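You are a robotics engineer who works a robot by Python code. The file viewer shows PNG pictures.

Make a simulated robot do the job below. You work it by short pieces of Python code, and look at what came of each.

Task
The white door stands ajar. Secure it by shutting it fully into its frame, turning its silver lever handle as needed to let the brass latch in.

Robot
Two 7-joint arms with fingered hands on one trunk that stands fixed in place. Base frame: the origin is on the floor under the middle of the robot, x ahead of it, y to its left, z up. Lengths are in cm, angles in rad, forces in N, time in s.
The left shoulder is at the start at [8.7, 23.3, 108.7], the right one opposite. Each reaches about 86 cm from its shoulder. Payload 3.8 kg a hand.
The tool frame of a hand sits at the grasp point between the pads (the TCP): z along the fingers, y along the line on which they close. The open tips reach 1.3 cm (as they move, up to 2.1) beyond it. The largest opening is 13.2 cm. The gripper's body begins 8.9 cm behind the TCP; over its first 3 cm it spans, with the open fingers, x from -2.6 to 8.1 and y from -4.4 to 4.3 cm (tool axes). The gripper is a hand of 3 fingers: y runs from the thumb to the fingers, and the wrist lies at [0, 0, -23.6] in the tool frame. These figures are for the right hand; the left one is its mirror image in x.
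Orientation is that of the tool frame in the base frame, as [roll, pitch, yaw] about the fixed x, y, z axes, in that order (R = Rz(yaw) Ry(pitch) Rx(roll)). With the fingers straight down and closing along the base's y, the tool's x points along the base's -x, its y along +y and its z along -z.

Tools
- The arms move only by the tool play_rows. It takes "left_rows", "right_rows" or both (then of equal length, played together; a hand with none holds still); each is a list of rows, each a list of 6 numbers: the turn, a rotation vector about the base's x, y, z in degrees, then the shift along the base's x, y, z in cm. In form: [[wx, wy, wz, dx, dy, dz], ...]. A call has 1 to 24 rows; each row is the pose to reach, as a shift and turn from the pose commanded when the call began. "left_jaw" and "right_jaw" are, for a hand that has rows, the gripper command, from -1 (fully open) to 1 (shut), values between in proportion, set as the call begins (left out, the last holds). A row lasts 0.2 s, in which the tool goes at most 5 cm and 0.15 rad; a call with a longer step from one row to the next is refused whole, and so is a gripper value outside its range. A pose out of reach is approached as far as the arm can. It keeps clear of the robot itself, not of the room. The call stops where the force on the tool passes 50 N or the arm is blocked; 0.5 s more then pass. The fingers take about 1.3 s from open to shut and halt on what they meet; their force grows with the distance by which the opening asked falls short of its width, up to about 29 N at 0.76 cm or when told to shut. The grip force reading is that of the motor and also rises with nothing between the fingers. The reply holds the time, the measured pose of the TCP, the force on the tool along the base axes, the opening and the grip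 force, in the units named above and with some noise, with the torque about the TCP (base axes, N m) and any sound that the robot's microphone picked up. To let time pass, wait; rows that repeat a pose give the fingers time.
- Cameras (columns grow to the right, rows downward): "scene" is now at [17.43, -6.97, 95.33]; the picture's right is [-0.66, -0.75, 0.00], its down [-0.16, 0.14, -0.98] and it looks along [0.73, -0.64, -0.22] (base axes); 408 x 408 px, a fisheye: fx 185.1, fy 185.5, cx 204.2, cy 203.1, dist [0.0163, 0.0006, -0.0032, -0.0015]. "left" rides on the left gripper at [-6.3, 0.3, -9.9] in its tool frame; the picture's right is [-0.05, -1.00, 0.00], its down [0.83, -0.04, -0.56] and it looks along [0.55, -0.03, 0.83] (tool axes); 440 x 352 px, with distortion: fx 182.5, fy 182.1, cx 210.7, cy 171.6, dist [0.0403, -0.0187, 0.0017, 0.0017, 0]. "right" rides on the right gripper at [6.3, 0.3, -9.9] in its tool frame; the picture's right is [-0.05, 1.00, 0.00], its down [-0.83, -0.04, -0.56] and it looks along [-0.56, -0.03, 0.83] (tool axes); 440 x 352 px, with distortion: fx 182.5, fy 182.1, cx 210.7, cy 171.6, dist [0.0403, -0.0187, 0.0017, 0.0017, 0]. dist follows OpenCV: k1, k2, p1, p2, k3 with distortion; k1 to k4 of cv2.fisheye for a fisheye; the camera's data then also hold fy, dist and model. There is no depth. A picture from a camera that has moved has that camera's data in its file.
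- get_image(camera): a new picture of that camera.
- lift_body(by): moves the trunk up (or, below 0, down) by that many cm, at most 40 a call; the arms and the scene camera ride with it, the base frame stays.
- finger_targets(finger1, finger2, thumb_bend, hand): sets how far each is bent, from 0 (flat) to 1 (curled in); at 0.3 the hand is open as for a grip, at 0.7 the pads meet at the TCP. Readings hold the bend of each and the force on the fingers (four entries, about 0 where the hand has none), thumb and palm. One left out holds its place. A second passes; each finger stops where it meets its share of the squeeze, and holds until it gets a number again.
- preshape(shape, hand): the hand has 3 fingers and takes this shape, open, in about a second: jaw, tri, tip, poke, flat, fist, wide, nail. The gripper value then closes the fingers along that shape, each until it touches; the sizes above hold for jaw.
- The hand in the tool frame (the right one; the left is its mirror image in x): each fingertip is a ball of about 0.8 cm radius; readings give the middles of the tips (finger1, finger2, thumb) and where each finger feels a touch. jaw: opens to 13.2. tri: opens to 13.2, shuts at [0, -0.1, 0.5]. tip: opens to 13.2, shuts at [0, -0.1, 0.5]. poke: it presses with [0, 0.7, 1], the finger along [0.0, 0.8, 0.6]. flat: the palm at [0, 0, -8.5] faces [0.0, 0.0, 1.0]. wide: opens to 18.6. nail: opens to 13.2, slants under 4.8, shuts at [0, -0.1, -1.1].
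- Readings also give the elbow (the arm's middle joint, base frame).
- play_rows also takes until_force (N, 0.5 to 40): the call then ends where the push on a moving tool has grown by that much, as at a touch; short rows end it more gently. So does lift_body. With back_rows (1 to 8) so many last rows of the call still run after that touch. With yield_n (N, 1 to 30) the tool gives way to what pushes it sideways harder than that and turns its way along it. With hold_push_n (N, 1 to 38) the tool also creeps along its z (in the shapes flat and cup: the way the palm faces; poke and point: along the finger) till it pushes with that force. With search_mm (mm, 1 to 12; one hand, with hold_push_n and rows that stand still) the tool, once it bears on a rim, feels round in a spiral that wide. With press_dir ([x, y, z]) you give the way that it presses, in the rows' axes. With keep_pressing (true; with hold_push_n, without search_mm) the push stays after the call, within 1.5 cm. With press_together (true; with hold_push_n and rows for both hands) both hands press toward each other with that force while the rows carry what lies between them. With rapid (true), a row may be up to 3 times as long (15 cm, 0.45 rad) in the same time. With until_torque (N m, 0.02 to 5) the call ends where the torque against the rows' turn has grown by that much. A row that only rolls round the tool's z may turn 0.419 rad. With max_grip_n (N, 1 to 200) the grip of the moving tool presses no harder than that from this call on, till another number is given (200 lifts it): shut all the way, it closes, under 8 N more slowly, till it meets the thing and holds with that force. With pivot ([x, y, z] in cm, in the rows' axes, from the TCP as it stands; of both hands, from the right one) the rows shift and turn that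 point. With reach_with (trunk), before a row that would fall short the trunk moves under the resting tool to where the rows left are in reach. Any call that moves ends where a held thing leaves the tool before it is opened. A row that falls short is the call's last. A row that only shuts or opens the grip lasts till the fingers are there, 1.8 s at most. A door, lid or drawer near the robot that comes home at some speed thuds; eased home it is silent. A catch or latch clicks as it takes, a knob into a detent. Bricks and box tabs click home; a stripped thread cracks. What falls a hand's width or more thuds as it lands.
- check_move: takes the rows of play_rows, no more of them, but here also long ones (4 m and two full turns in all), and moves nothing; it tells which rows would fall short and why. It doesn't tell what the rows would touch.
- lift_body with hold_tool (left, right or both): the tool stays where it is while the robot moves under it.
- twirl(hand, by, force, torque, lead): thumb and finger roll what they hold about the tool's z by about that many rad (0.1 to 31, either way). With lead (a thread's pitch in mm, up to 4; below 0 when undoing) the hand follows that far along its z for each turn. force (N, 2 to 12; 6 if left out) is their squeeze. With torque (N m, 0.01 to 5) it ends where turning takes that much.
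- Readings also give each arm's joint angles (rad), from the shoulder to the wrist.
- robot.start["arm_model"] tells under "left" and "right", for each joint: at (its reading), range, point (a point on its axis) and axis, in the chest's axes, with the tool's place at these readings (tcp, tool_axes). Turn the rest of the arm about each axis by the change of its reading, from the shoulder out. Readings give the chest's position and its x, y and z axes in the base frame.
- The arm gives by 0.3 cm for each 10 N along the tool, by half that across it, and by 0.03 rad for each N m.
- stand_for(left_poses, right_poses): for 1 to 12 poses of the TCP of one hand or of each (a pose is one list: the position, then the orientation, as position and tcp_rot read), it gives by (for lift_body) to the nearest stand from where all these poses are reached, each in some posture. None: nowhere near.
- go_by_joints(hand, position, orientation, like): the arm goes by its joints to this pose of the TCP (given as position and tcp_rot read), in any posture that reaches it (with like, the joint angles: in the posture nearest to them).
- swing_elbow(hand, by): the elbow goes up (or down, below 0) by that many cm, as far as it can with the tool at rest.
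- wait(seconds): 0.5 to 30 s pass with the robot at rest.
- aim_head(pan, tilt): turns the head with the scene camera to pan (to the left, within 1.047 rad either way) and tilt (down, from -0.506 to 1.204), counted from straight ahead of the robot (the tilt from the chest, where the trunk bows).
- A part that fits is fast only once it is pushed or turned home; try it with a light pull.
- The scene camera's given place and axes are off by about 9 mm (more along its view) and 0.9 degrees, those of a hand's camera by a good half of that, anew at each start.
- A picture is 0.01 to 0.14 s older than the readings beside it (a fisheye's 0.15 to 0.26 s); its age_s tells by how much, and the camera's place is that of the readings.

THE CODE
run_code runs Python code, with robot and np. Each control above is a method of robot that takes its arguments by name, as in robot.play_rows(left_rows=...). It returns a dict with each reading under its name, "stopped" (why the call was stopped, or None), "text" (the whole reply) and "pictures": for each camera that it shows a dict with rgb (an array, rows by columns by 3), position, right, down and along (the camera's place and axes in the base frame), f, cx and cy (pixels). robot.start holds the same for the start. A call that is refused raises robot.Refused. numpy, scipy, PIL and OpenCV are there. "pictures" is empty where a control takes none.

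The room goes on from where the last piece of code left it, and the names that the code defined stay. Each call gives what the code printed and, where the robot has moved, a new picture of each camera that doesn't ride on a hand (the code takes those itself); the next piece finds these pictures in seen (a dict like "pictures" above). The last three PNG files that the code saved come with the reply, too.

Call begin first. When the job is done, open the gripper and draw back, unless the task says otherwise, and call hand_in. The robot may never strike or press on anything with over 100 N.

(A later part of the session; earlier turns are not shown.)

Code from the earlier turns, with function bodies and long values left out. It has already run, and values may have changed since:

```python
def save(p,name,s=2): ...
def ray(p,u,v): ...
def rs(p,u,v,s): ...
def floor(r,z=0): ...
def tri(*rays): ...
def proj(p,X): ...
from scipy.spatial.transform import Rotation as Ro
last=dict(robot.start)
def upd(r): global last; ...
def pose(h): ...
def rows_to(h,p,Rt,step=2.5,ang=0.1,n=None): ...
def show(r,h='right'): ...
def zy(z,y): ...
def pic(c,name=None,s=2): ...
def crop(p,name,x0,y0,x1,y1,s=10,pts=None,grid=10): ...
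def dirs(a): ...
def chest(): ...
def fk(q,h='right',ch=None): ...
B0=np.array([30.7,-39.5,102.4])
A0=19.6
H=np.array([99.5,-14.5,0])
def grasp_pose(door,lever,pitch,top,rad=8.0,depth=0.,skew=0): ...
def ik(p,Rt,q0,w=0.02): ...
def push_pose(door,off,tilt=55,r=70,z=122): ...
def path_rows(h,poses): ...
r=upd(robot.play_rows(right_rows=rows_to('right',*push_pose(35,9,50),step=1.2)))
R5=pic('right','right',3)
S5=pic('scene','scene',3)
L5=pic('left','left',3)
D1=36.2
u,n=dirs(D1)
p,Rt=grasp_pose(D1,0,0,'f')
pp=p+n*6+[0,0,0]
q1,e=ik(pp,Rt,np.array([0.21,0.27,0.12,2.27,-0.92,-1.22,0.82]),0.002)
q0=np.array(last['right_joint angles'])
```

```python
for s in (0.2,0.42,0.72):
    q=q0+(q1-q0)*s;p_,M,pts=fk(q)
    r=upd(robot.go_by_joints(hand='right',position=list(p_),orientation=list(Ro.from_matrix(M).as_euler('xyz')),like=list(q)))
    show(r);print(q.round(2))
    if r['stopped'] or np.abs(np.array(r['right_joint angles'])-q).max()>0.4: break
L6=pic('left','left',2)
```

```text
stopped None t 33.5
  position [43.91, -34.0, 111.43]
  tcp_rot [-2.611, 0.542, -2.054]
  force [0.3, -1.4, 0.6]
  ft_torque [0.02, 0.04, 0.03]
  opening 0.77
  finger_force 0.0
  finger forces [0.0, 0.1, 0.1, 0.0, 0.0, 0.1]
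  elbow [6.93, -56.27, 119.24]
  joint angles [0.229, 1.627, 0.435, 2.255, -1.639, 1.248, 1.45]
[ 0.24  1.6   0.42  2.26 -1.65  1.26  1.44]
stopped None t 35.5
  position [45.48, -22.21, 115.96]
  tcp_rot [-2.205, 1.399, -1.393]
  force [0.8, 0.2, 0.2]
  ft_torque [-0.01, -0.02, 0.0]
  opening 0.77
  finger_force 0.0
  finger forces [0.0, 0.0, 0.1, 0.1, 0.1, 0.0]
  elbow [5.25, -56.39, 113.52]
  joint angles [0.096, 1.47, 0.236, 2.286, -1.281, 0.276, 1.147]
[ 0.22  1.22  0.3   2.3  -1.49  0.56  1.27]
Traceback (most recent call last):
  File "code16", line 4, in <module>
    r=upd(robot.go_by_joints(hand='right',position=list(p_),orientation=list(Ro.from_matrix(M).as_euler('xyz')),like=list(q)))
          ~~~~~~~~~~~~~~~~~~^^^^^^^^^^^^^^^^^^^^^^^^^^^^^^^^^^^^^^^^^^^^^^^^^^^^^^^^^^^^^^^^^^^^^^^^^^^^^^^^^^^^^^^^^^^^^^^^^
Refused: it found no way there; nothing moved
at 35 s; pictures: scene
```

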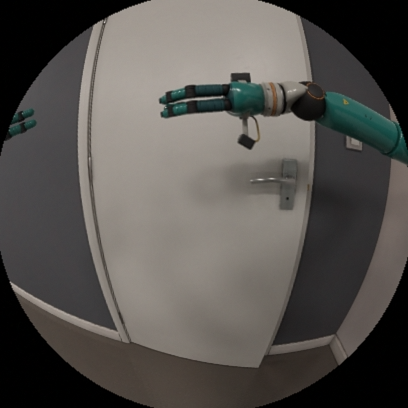

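```python
q0=np.array(last['right_joint angles'])
for s in np.linspace(0,1,6):
    q=q0+(q1-q0)*s;p_,M,pts=fk(q);print(round(s,1),p_.round(),'off',round((p_-H)@n,1),'wrist',pts[5].round(),'elbow',pts[3].round(),'z',M[:,2].round(2))
def gj(q):
    p_,M,pts=fk(q)
    r=upd(robot.go_by_joints(hand='right',position=list(p_),orientation=list(Ro.from_matrix(M).as_euler('xyz')),like=list(q)))
    show(r);print(q.round(2));return r
try:
    gj(q0+(q1-q0)*0.35)
except robot.Refused as e:
    print(e)
```

```text
0.0 [ 46. -22. 116.] off 25.7 wrist [ 29. -39. 118.] elbow [  5. -56. 113.] z [ 0.69  0.72 -0.1 ]
0.2 [ 46. -25. 121.] off 23.0 wrist [ 29. -39. 113.] elbow [  5. -55. 105.] z [0.75 0.58 0.32]
0.4 [ 46. -31. 123.] off 18.0 wrist [ 28. -37. 109.] elbow [  4. -51.  98.] z [0.77 0.24 0.59]
0.6 [ 45. -38. 120.] off 12.7 wrist [ 27. -34. 105.] elbow [  4. -45.  92.] z [ 0.75 -0.2   0.62]
0.8 [ 43. -44. 113.] off 9.6 wrist [ 27. -30. 103.] elbow [  3. -38.  87.] z [ 0.69 -0.6   0.4 ]
1.0 [ 40. -44. 103.] off 11.0 wrist [ 26. -25. 103.] elbow [  3. -30.  85.] z [ 0.59 -0.81  0.  ]
it found no way there; nothing moved
at 35 s; pictures: scene
```

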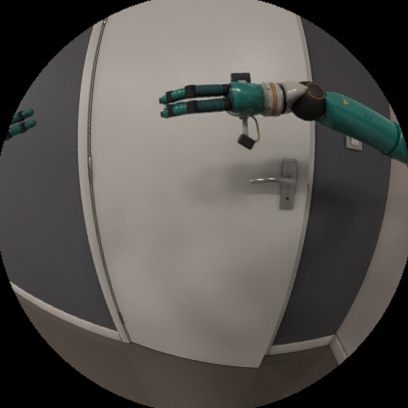

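```python
def fkp(q):
    p_,M,_=fk(q);return p_,Ro.from_matrix(M)
rows=path_rows('right',[fkp(q0+(q1-q0)*s) for s in np.linspace(0,1,25)[1:]])
print(robot.check_move(right_rows=rows)['text'])
print(robot.check_move(right_rows=rows[:12])['text'])
```

```text
every row is in reach
right fingertips at the last pose, as now bent (base frame): [[41.7, -43.8, 103.8], [39.8, -45.2, 103.8], [40.7, -44.4, 101.4]]
every row is in reach
right fingertips at the last pose, as now bent (base frame): [[46.5, -33.1, 122.4], [45.4, -34.7, 123.8], [46.9, -35.7, 121.8]]
at 35 s; pictures: scene
```

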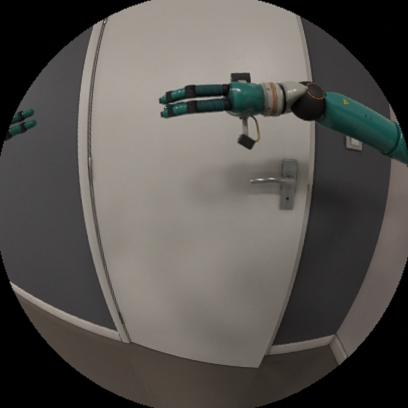

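```python
print(max(np.linalg.norm((Ro.from_rotvec(np.radians(b[:3]))*Ro.from_rotvec(np.radians(a[:3])).inv()).as_rotvec()) for a,b in zip([[0]*6]+rows,rows)))
r=upd(robot.play_rows(right_rows=rows[:12]));show(r);print((q0+(q1-q0)*.5).round(2))
```

```text
0.10210837985388624
stopped None t 38.2
  position [45.95, -34.75, 122.08]
  tcp_rot [0.659, 0.626, 0.951]
  force [0.2, -0.4, 0.3]
  ft_torque [0.0, 0.03, 0.0]
  opening 0.77
  finger_force 0.1
  finger forces [0.0, 0.0, 0.1, 0.1, 0.0, 0.0]
  elbow [3.72, -48.57, 95.64]
  joint angles [0.115, 0.864, 0.087, 2.339, -1.19, -0.539, 1.005]
[ 0.12  0.83  0.11  2.34 -1.17 -0.51  0.97]
at 38 s; pictures: scene
```

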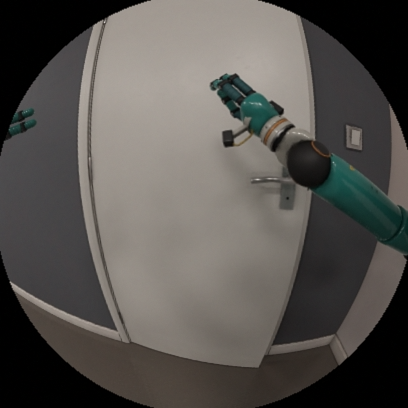

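```python
qa=np.array(last['right_joint angles'])
ps=[fkp(qa+(q1-qa)*s) for s in np.linspace(0,1,17)[1:]]
print([round((p_-H)@n,1) for p_,_ in ps])
r=upd(robot.play_rows(right_rows=path_rows('right',ps)));show(r)
r=upd(robot.play_rows(right_rows=[[0]*6]*2,right_jaw=-0.2));show(r)
R6=pic('right','right',3);L6=pic('left','left',3);S6=pic('scene','scene',3)
```

```text
[np.float64(14.5), np.float64(13.7), np.float64(12.9), np.float64(12.2), np.float64(11.6), np.float64(11.0), np.float64(10.5), np.float64(10.1), np.float64(9.8), np.float64(9.6), np.float64(9.6), np.float64(9.6), np.float64(9.7), np.float64(10.0), np.float64(10.4), np.float64(11.0)]
stopped None t 41.9
  position [40.37, -44.15, 102.58]
  tcp_rot [1.572, -0.002, 0.634]
  force [-1.2, 0.1, -0.1]
  ft_torque [0.02, 0.03, 0.03]
  opening 0.77
  finger_force 0.1
  finger forces [0.1, 0.0, 0.1, 0.0, 0.0, 0.1]
  elbow [3.34, -30.79, 84.99]
  joint angles [0.14, 0.218, -0.033, 2.398, -1.047, -1.312, 0.81]
stopped None t 43.0
  position [40.38, -44.19, 102.58]
  tcp_rot [1.572, -0.002, 0.634]
  force [0.3, -0.1, -0.3]
  ft_torque [0.02, 0.0, 0.0]
  opening 7.75
  finger_force 0.0
  finger forces [0.1, 0.1, 0.1, 0.1, 0.0, 0.1]
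  elbow [3.16, -30.93, 84.85]
  joint angles [0.14, 0.218, -0.031, 2.398, -1.045, -1.311, 0.81]
at 43 s; pictures: scene, right.png, left.png, scene.png
```

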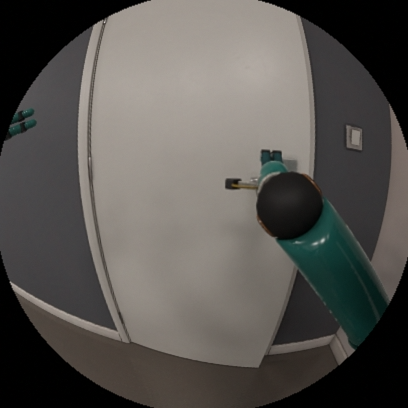

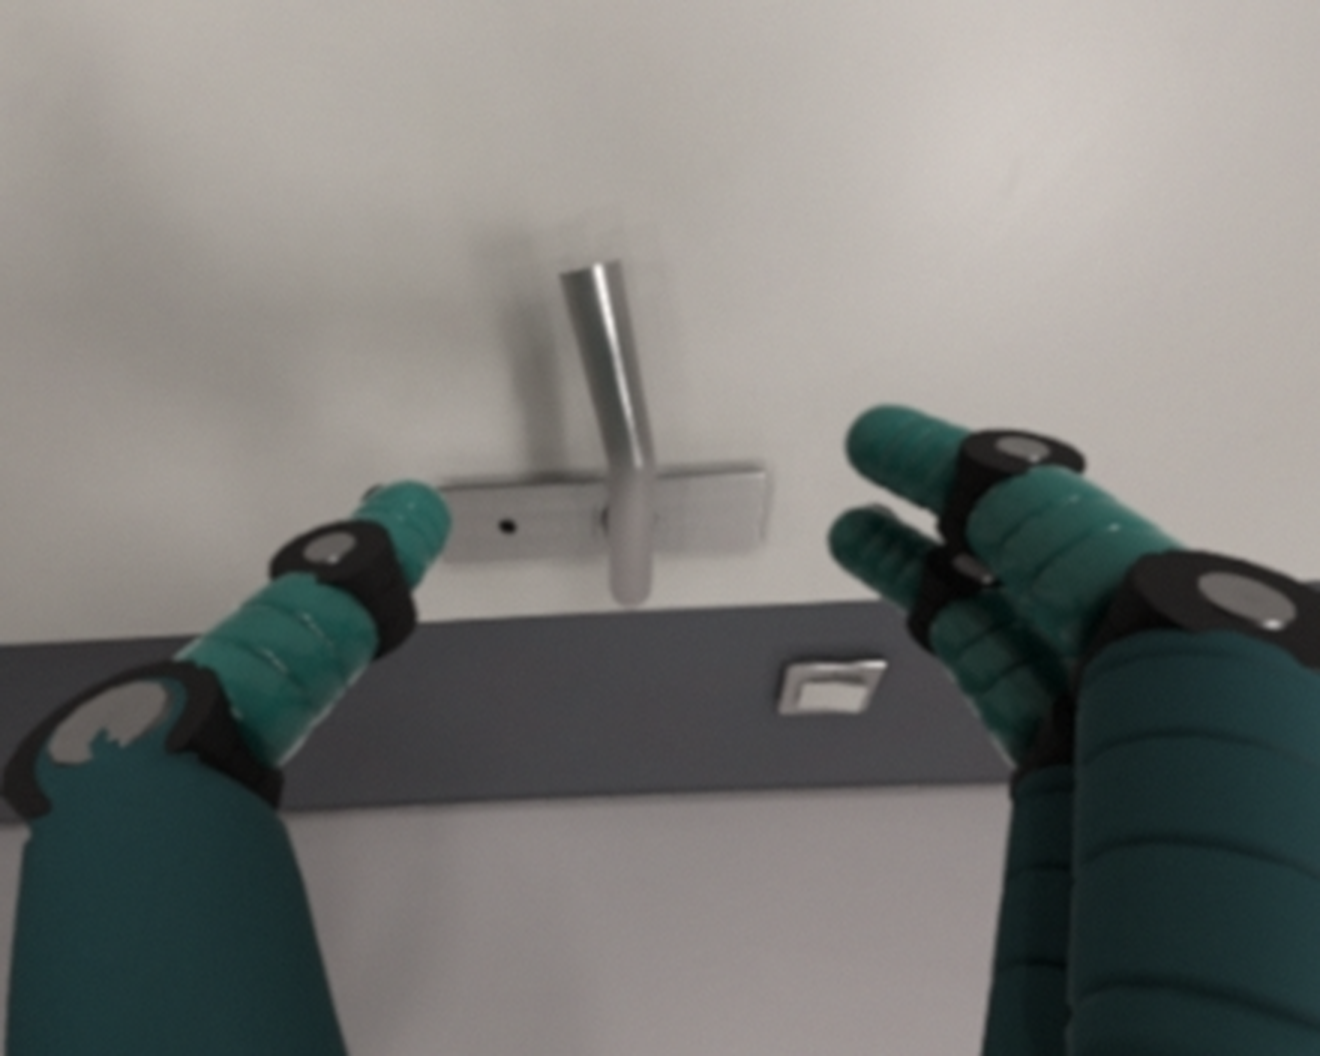

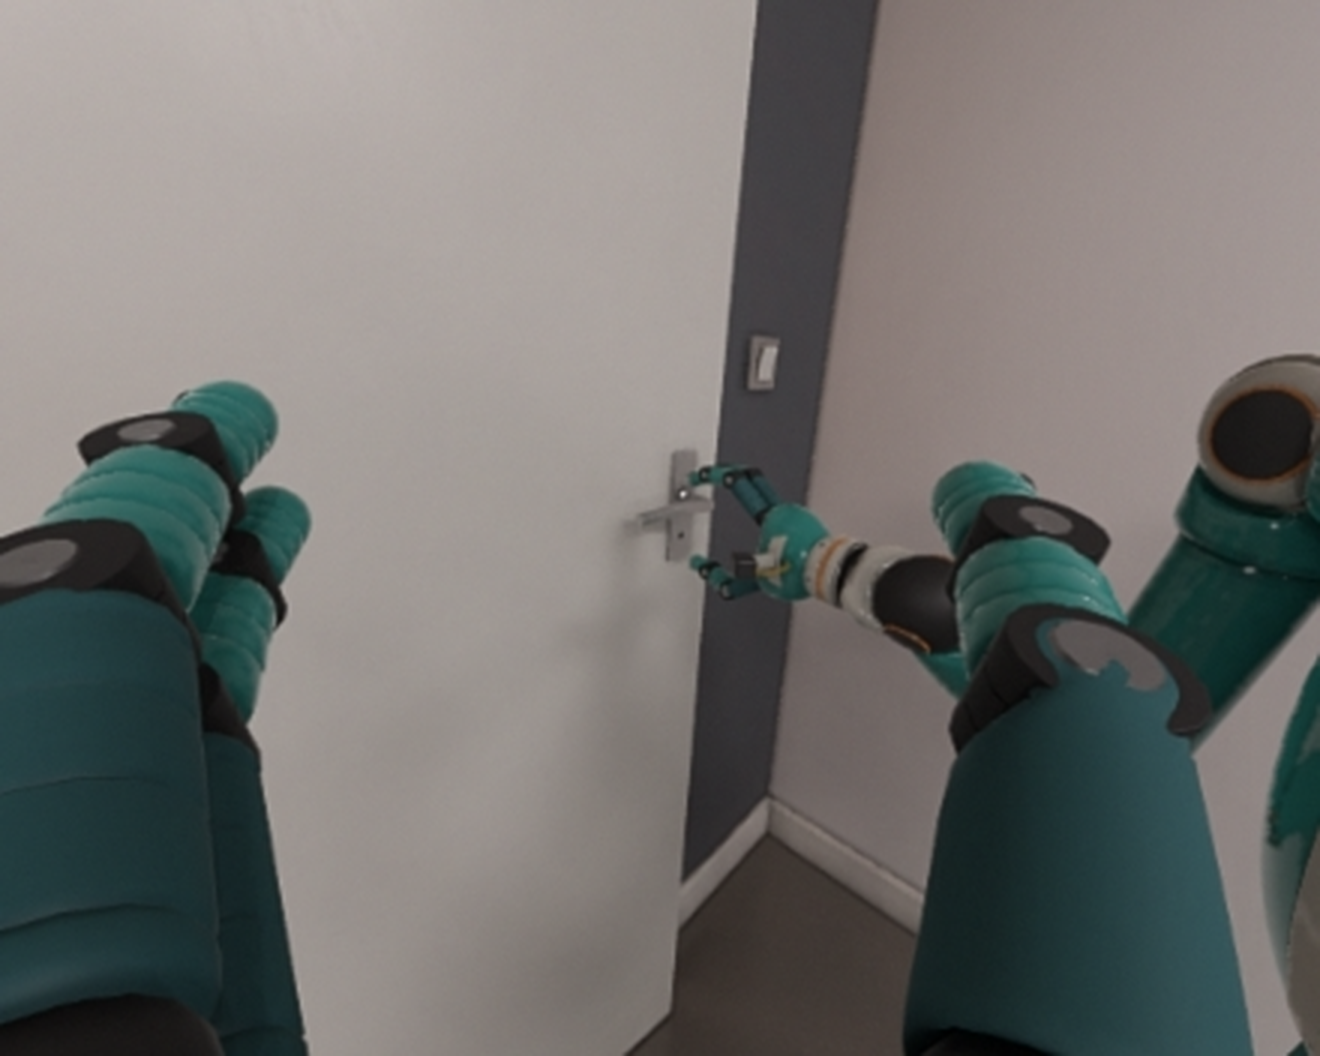

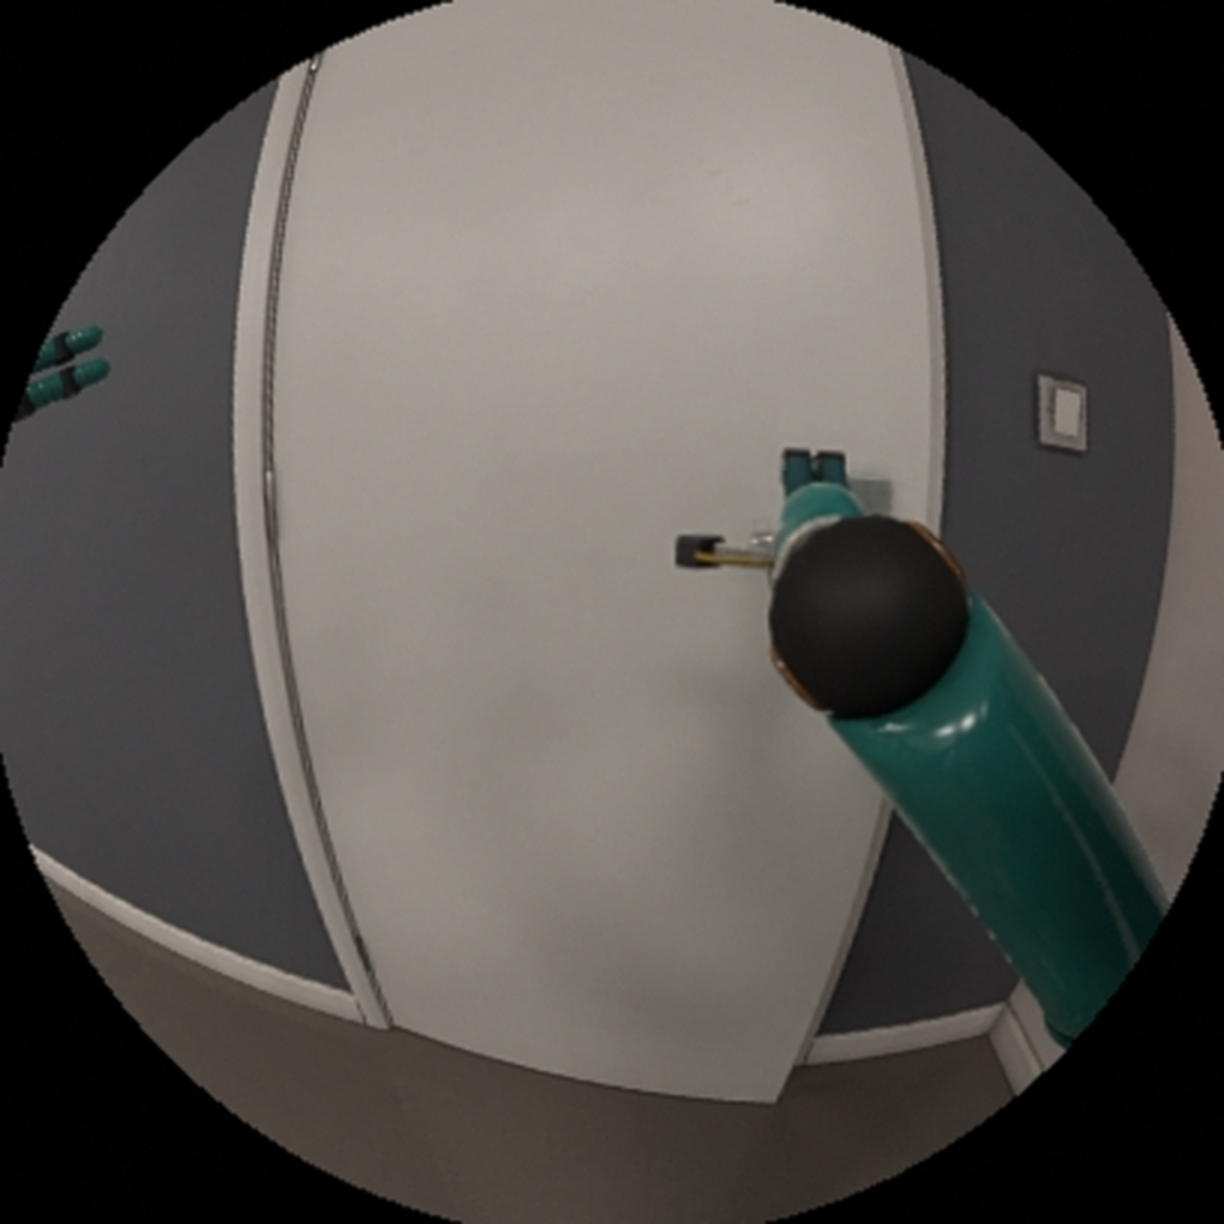

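```python
pPre,RPre=pose('right')
r=upd(robot.play_rows(right_rows=rows_to('right',pPre+[0,0,6],RPre,step=1.5)));upd(robot.wait(seconds=0.5));Ra=pic('right','a',3)
r=upd(robot.play_rows(right_rows=rows_to('right',pPre+[0,0,-5]+u*0,RPre,step=1.5)));upd(robot.wait(seconds=0.5));Rb=pic('right','b',3)
show(r)
crop(Ra,'a',90,70,250,220,7);crop(Rb,'b',170,70,330,220,7);crop(R6,'c',130,70,290,220,7)
```

```text
stopped None t 46.6
  position [40.41, -44.25, 97.71]
  tcp_rot [1.572, -0.002, 0.634]
  force [0.2, 0.1, 0.0]
  ft_torque [-0.01, 0.0, -0.01]
  opening 7.76
  finger_force 0.1
  finger forces [0.0, 0.1, 0.0, 0.1, 0.1, 0.0]
  elbow [-0.13, -30.05, 84.77]
  joint angles [0.054, 0.195, -0.059, 2.286, -1.136, -1.216, 0.993]
at 47 s; pictures: scene, a.png, b.png, c.png
```

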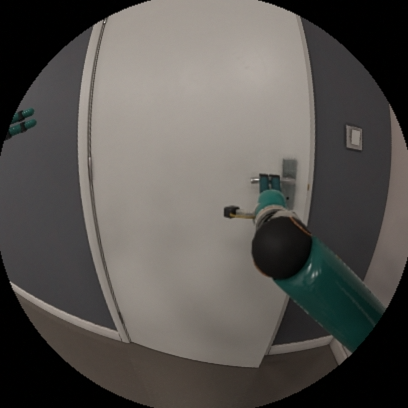

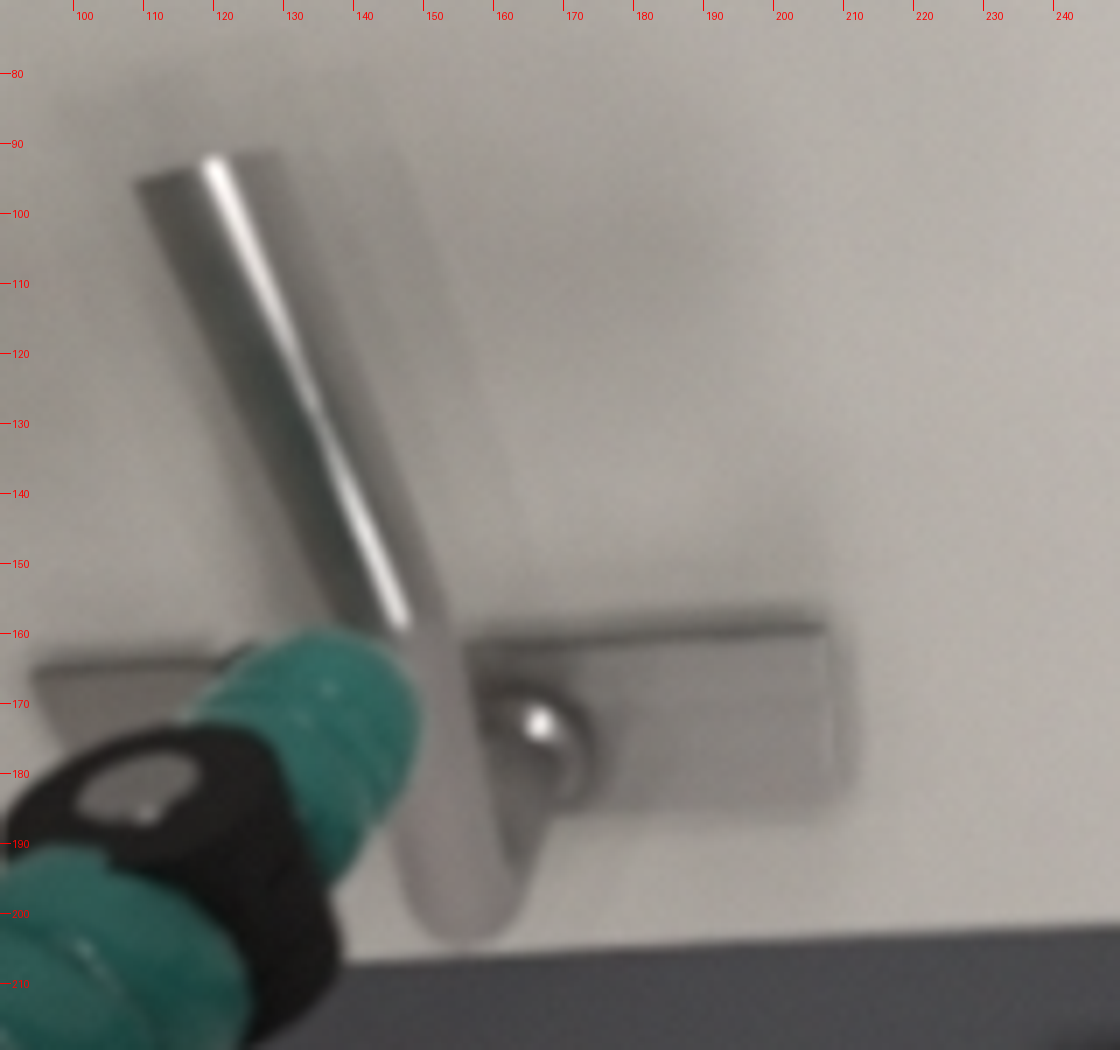

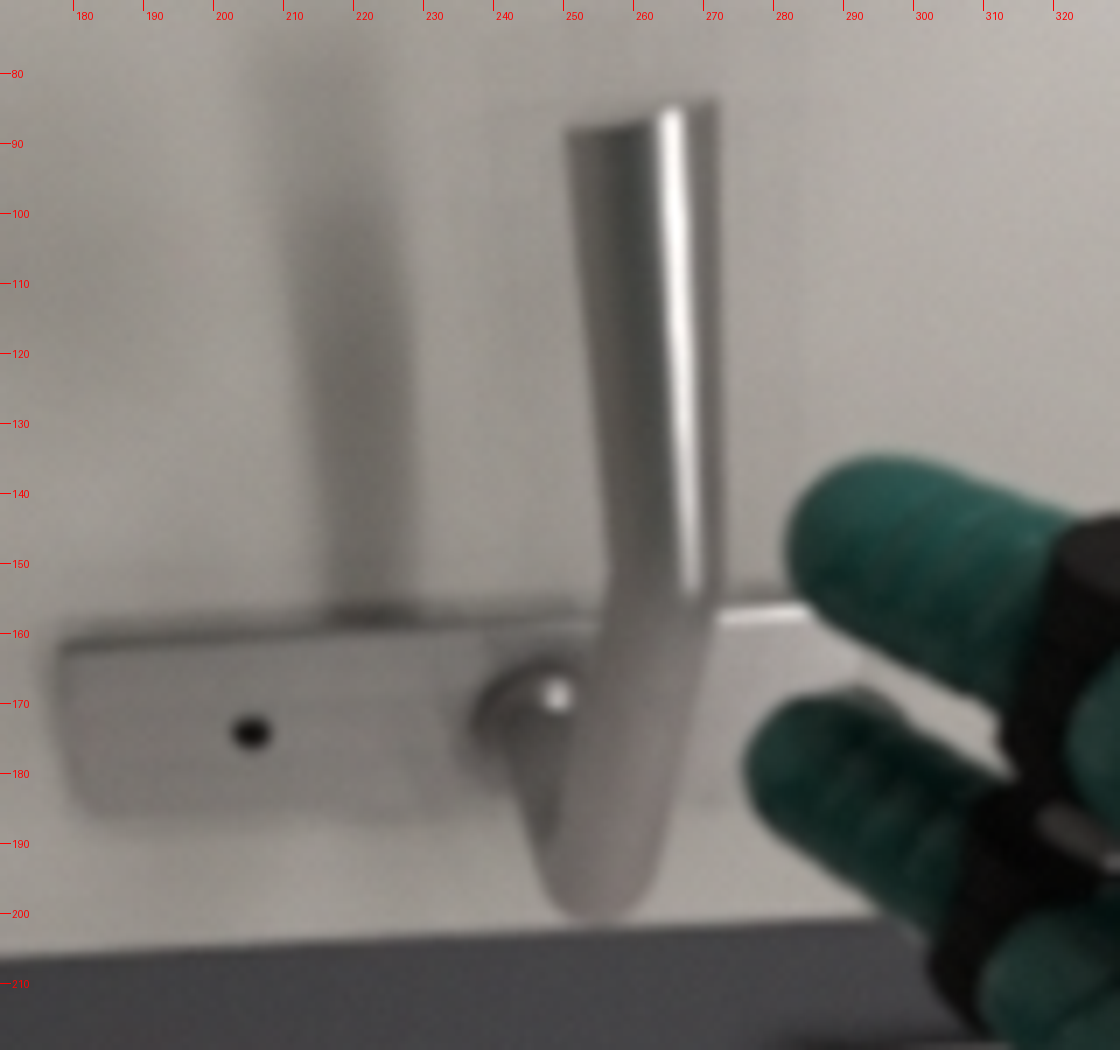

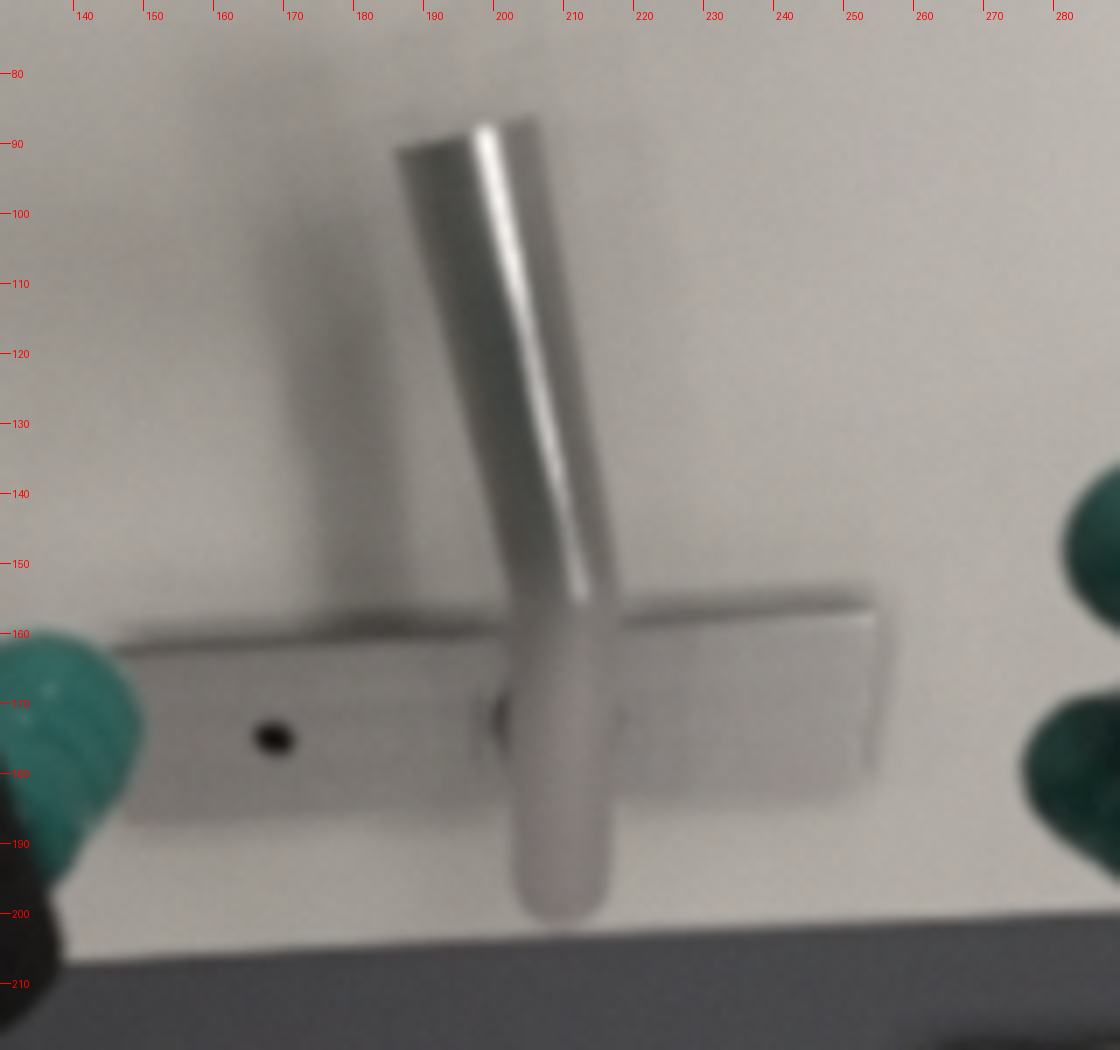

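```python
def dc(X): X=np.array(X);return np.array([(X-H)@u,(X-H)@n,X[2]]).round(2)
pts={'tip':tri(ray(Ra,119.3,93.5),ray(Rb,261.3,86),ray(R6,196.3,88.5)),
'kink':tri(ray(Ra,145.5,159),ray(Rb,264.5,154),ray(R6,210.3,156)),
'corner':tri(ray(Ra,155.5,198),ray(Rb,255.3,195),ray(R6,209.7,195.5)),
'base':tri(ray(Ra,164.5,176.5),ray(Rb,246.5,173),rs(R5,800,214,3)),
'key':tri(ray(Rb,205.5,174.2),ray(R6,168.7,175)),
'TL':tri(ray(Ra,207.5,159.5),ray(R6,254.5,157.5),rs(R5,714,281,3)),
'BL':tri(ray(Ra,94,165.5),ray(Rb,178.3,162.5)),
'BR':tri(ray(Rb,181,186),rs(R5,897,153,3))}
for k,v in pts.items(): print(k,v,dc(v[0]))
print('tcp',dc(pose('right')[0]))
```

```text
tip (array([ 46.68, -46.21, 101.77]), [0.03, 0.03, 0.0]) [-61.35   5.61 101.77]
kink (array([ 41.83, -49.1 , 102.52]), [0.07, 0.01, 0.06]) [-66.97   6.14 102.52]
corner (array([ 37.9 , -52.47, 102.18]), [0.09, 0.05, 0.04]) [-72.13   5.74 102.18]
base (array([ 40.49, -57.73, 102.04]), [0.29, 0.2, 0.17]) [-7.3150e+01 -3.0000e-02  1.0204e+02]
key (array([ 40.47, -56.59,  96.65]), [0.0, 0.0]) [-72.49   0.9   96.65]
TL (array([ 42.35, -56.67, 108.03]), [0.16, 0.15, 0.04]) [-71.02  -0.28 108.03]
BL (array([ 42.18, -55.65,  93.27]), [0.08, 0.08]) [-70.56   0.65  93.27]
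BR (array([ 39.12, -59.49,  92.82]), [0.17, 0.17]) [-75.3   -0.64  92.82]
tcp [-65.25  10.89  97.71]
at 47 s; pictures: none, as the robot has not moved
```

```python
def dw(a,b,z): return H+a*u+b*n+[0,0,z]
SP=dw(-72.5,0,102.15)
Rg=Ro.from_rotvec(n*np.radians(6))*zy(-n,[0,0,1])
Gp=dw(-64.7,5.75,102.2)
r=upd(robot.play_rows(right_rows=rows_to('right',Gp+5*n,Rg,step=1.2),right_jaw=0.2))
r=upd(robot.play_rows(right_rows=rows_to('right',Gp,Rg,step=0.5),until_force=3));show(r)
print(r['right_fingertips'])
R7=pic('right','right',3);L7=pic('left','left',3)
crop(L7,'c',180,130,290,210,9)
```

```text
stopped None t 50.8
  position [43.88, -48.18, 102.13]
  tcp_rot [1.574, 0.11, 0.635]
  force [-0.7, -0.1, 0.0]
  ft_torque [0.03, 0.02, -0.02]
  opening 5.29
  finger_force 0.1
  finger forces [0.1, 0.1, 0.0, 0.1, 0.0, 0.1]
  elbow [5.39, -33.39, 85.83]
  joint angles [0.204, 0.295, 0.077, 2.269, -0.929, -1.258, 0.738]
[[1.17, 3.43, 0.52], [-1.2, 3.37, 0.43], [0.05, -3.51, 0.35]]
at 51 s; pictures: scene, right.png, left.png, c.png
```

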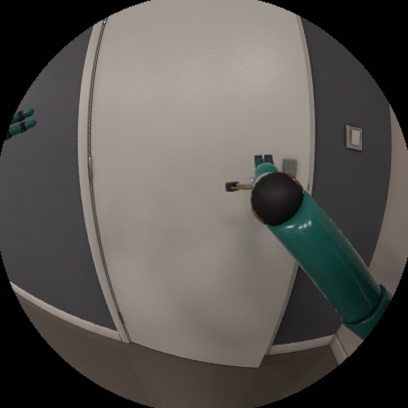

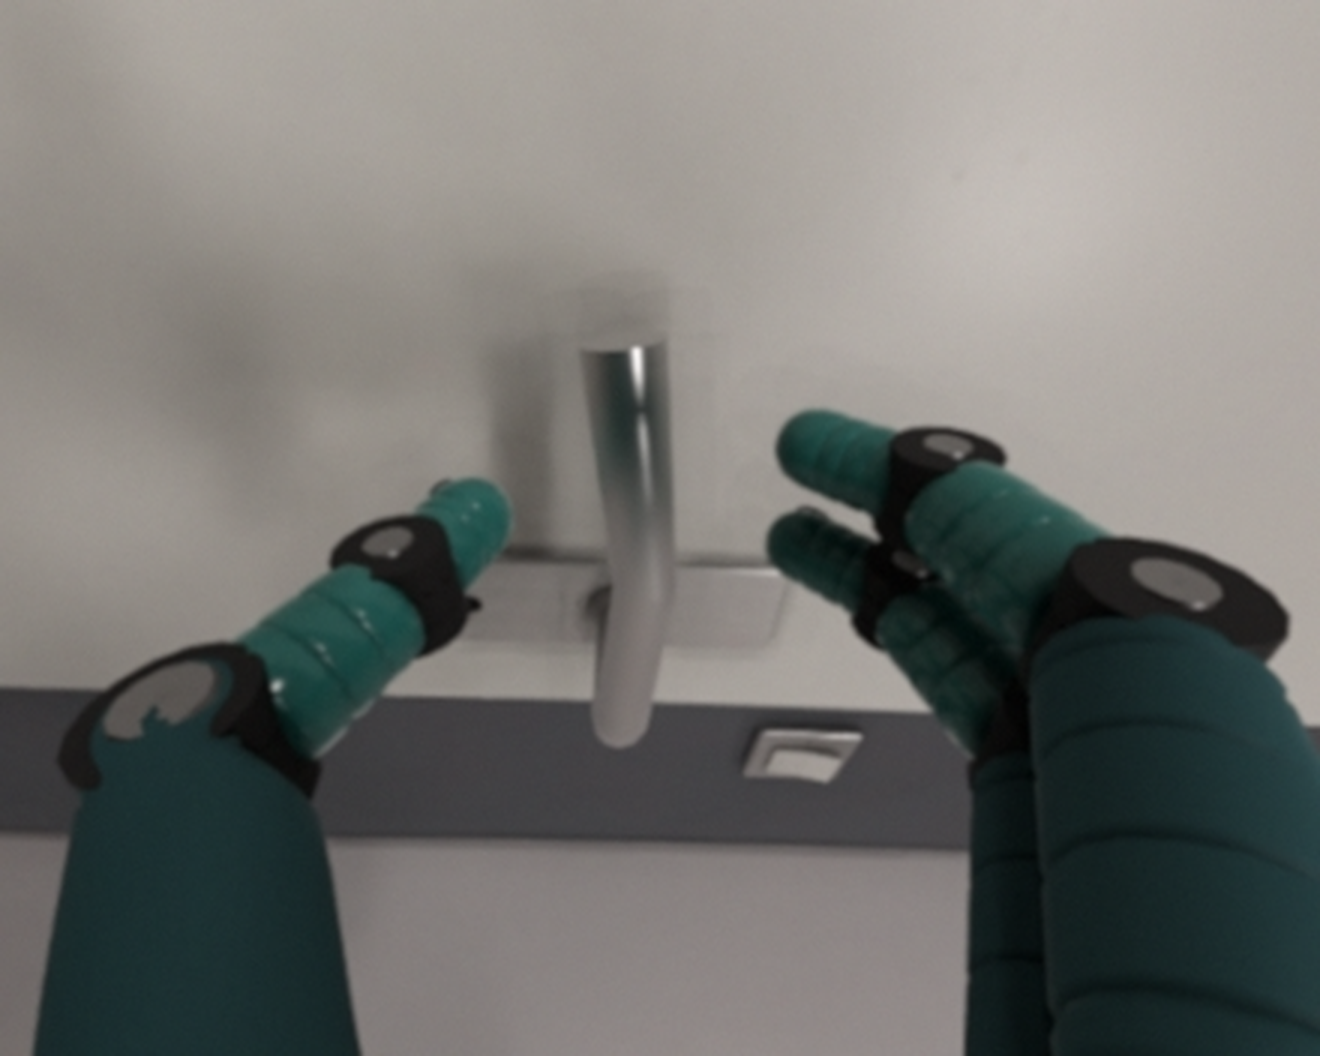

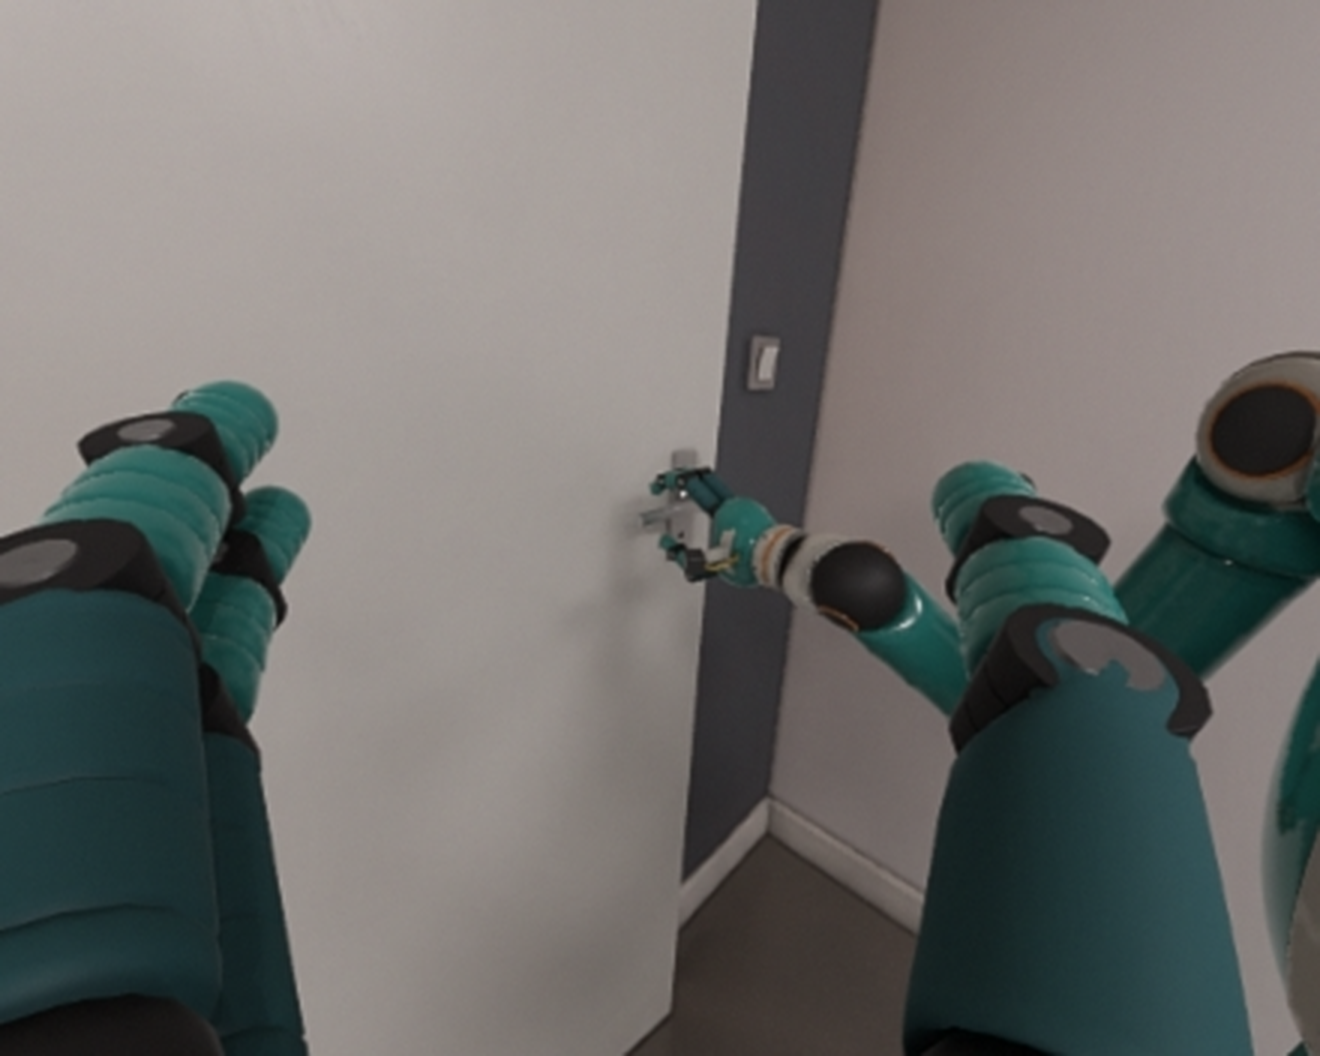

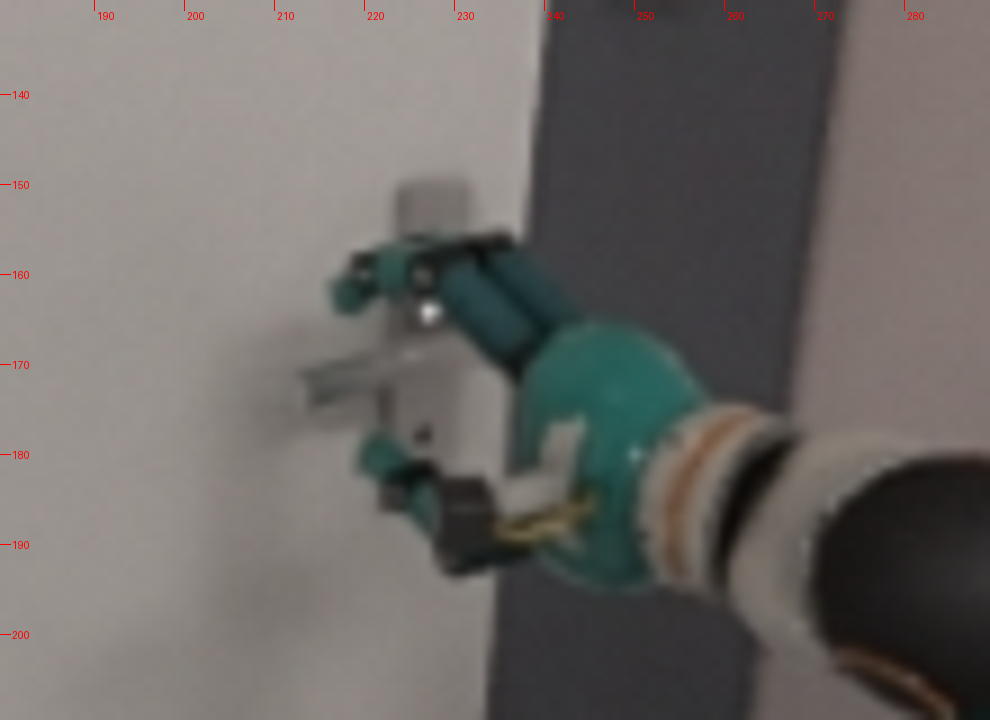

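```python
p,Rt=pose('right')
tips=[p+Rt.apply(t) for t in last['right_fingertips']]
tp=tri(ray(Ra,119.3,93.5),ray(Rb,261.3,86),ray(R6,196.3,88.5),rs(R7,623,343,3))
kk=tri(ray(Ra,145.5,159),ray(Rb,264.5,154),ray(R6,210.3,156),rs(R7,643,585,3))
print(tp,kk,Rt.inv().apply(tp[0]-p),Rt.inv().apply(kk[0]-p))
crop(R7,'c',130,90,310,260,6,pts=tips+[p,tp[0],kk[0]])
d=(tp[0]-R7['position'])@R7['along'];print('dia',86/3/182.5*d)
```

```text
(array([ 46.7 , -46.21, 101.77]), [0.03, 0.04, 0.01, 0.03]) (array([ 41.93, -49.31, 102.51]), [0.08, 0.09, 0.13, 0.21]) [3.45759793 0.0199661  0.08670583] [-2.26835672  0.13098825 -0.24738605]
dia 1.5588308164383564
at 51 s; pictures: c.png
```

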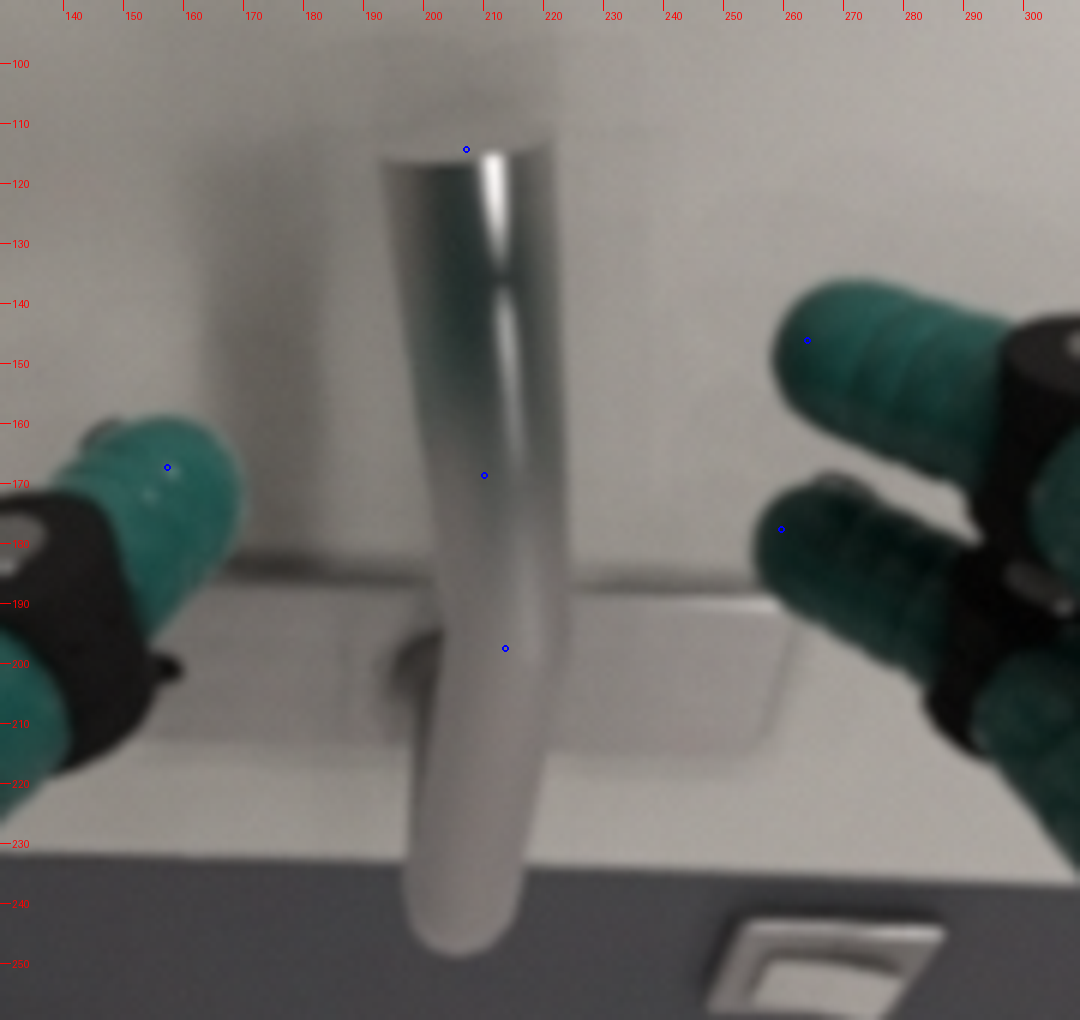

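```python
r=upd(robot.play_rows(right_rows=rows_to('right',p-0.3*n+[0,0,-0.1],Rg,n=2)))
r=upd(robot.play_rows(right_rows=[[0]*6]*3,right_jaw=0.6))
r=upd(robot.play_rows(right_rows=[[0]*6]*5,right_jaw=1));show(r)
print({k:v for k,v in r.items() if k.startswith('right_') and ('tip' in k or 'touch' in k or 'bend' in k)})
R8=pic('right','right',2)
```

```text
stopped stopped in row 5 (right hand): the held thing left the tool; the commanded pose is now the measured one t 55.6
  position [44.07, -48.25, 102.0]
  tcp_rot [1.567, 0.101, 0.625]
  force [1.0, 0.2, -0.5]
  ft_torque [0.01, 0.0, 0.02]
  opening 0.0
  finger_force 20.9
  finger forces [0.1, 0.0, 0.0, 0.0, 0.0, 0.1]
  elbow [5.67, -33.36, 85.69]
  joint angles [0.209, 0.291, 0.079, 2.257, -0.942, -1.253, 0.756]
{'right_bend': [0.71, 0.7, 0.7], 'right_fingertips': [[1.22, 0.6, 0.49], [-1.25, 0.73, 0.44], [0.03, -0.48, 0.39]]}
at 56 s; pictures: scene, right.png
```

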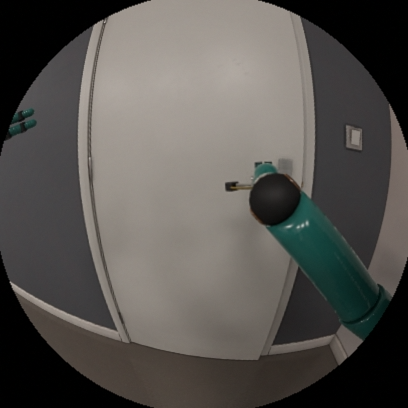

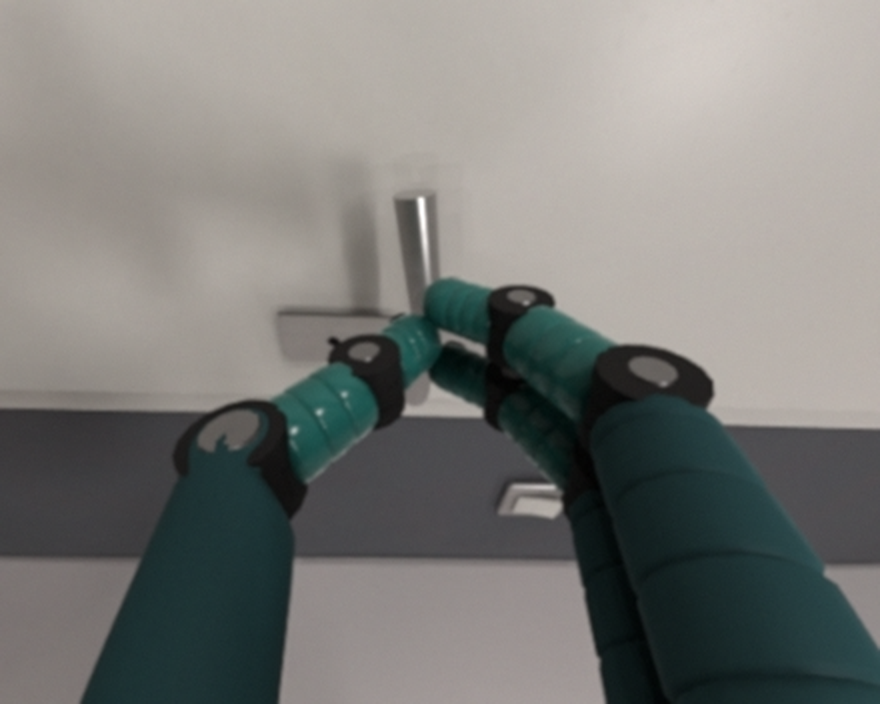

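```python
print([l for l in r['text'].split('\n') if not l.startswith(('left_','right_'))])
r=upd(robot.play_rows(right_rows=[[0]*6]*3,right_jaw=-0.2));upd(robot.wait(seconds=1))
print([l for l in r['text'].split('\n') if not l.startswith(('left_','right_'))])
pPre,RPre=pose('right')
Rc=pic('right','a',3);Sc=pic('scene','scene',3)
r=upd(robot.play_rows(right_rows=rows_to('right',pPre+[0,0,5],RPre,step=1.5)));upd(robot.wait(seconds=0.5));Ra=pic('right','a',3)
r=upd(robot.play_rows(right_rows=rows_to('right',pPre+[0,0,-5],RPre,step=1.5)));upd(robot.wait(seconds=0.5));Rb=pic('right','b',3)
Sd=pic('scene','scene',3)
crop(Ra,'a',90,70,250,220,7);crop(Rb,'b',170,70,330,220,7);crop(Rc,'c',130,70,290,220,7)
```

```text
['t: 55.6', "right joints allow a turn about the tool's z of: [1.745, -4.538]", 'trunk travel left (down, up): [-46.5, 1.6]', 'chest position: [-0.29, 0.03, 116.92]', 'chest axes: [[0.9798, 0.0, -0.2002], [0.0, 1.0, 0.0002], [0.2002, -0.0002, 0.9798]]', 'head pan, tilt: [-0.719, 0.218]', 'stopped in row 5 (right hand): the held thing left the tool; the commanded pose is now the measured one']
['t: 56.9', "right joints allow a turn about the tool's z of: [1.745, -4.538]", 'trunk travel left (down, up): [-46.5, 1.6]', 'chest position: [-0.3, 0.05, 116.92]', 'chest axes: [[0.9798, 0.0, -0.2001], [0.0, 1.0, 0.0], [0.2001, 0.0, 0.9798]]', 'head pan, tilt: [-0.719, 0.218]']
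at 62 s; pictures: scene, a.png, b.png, c.png
```

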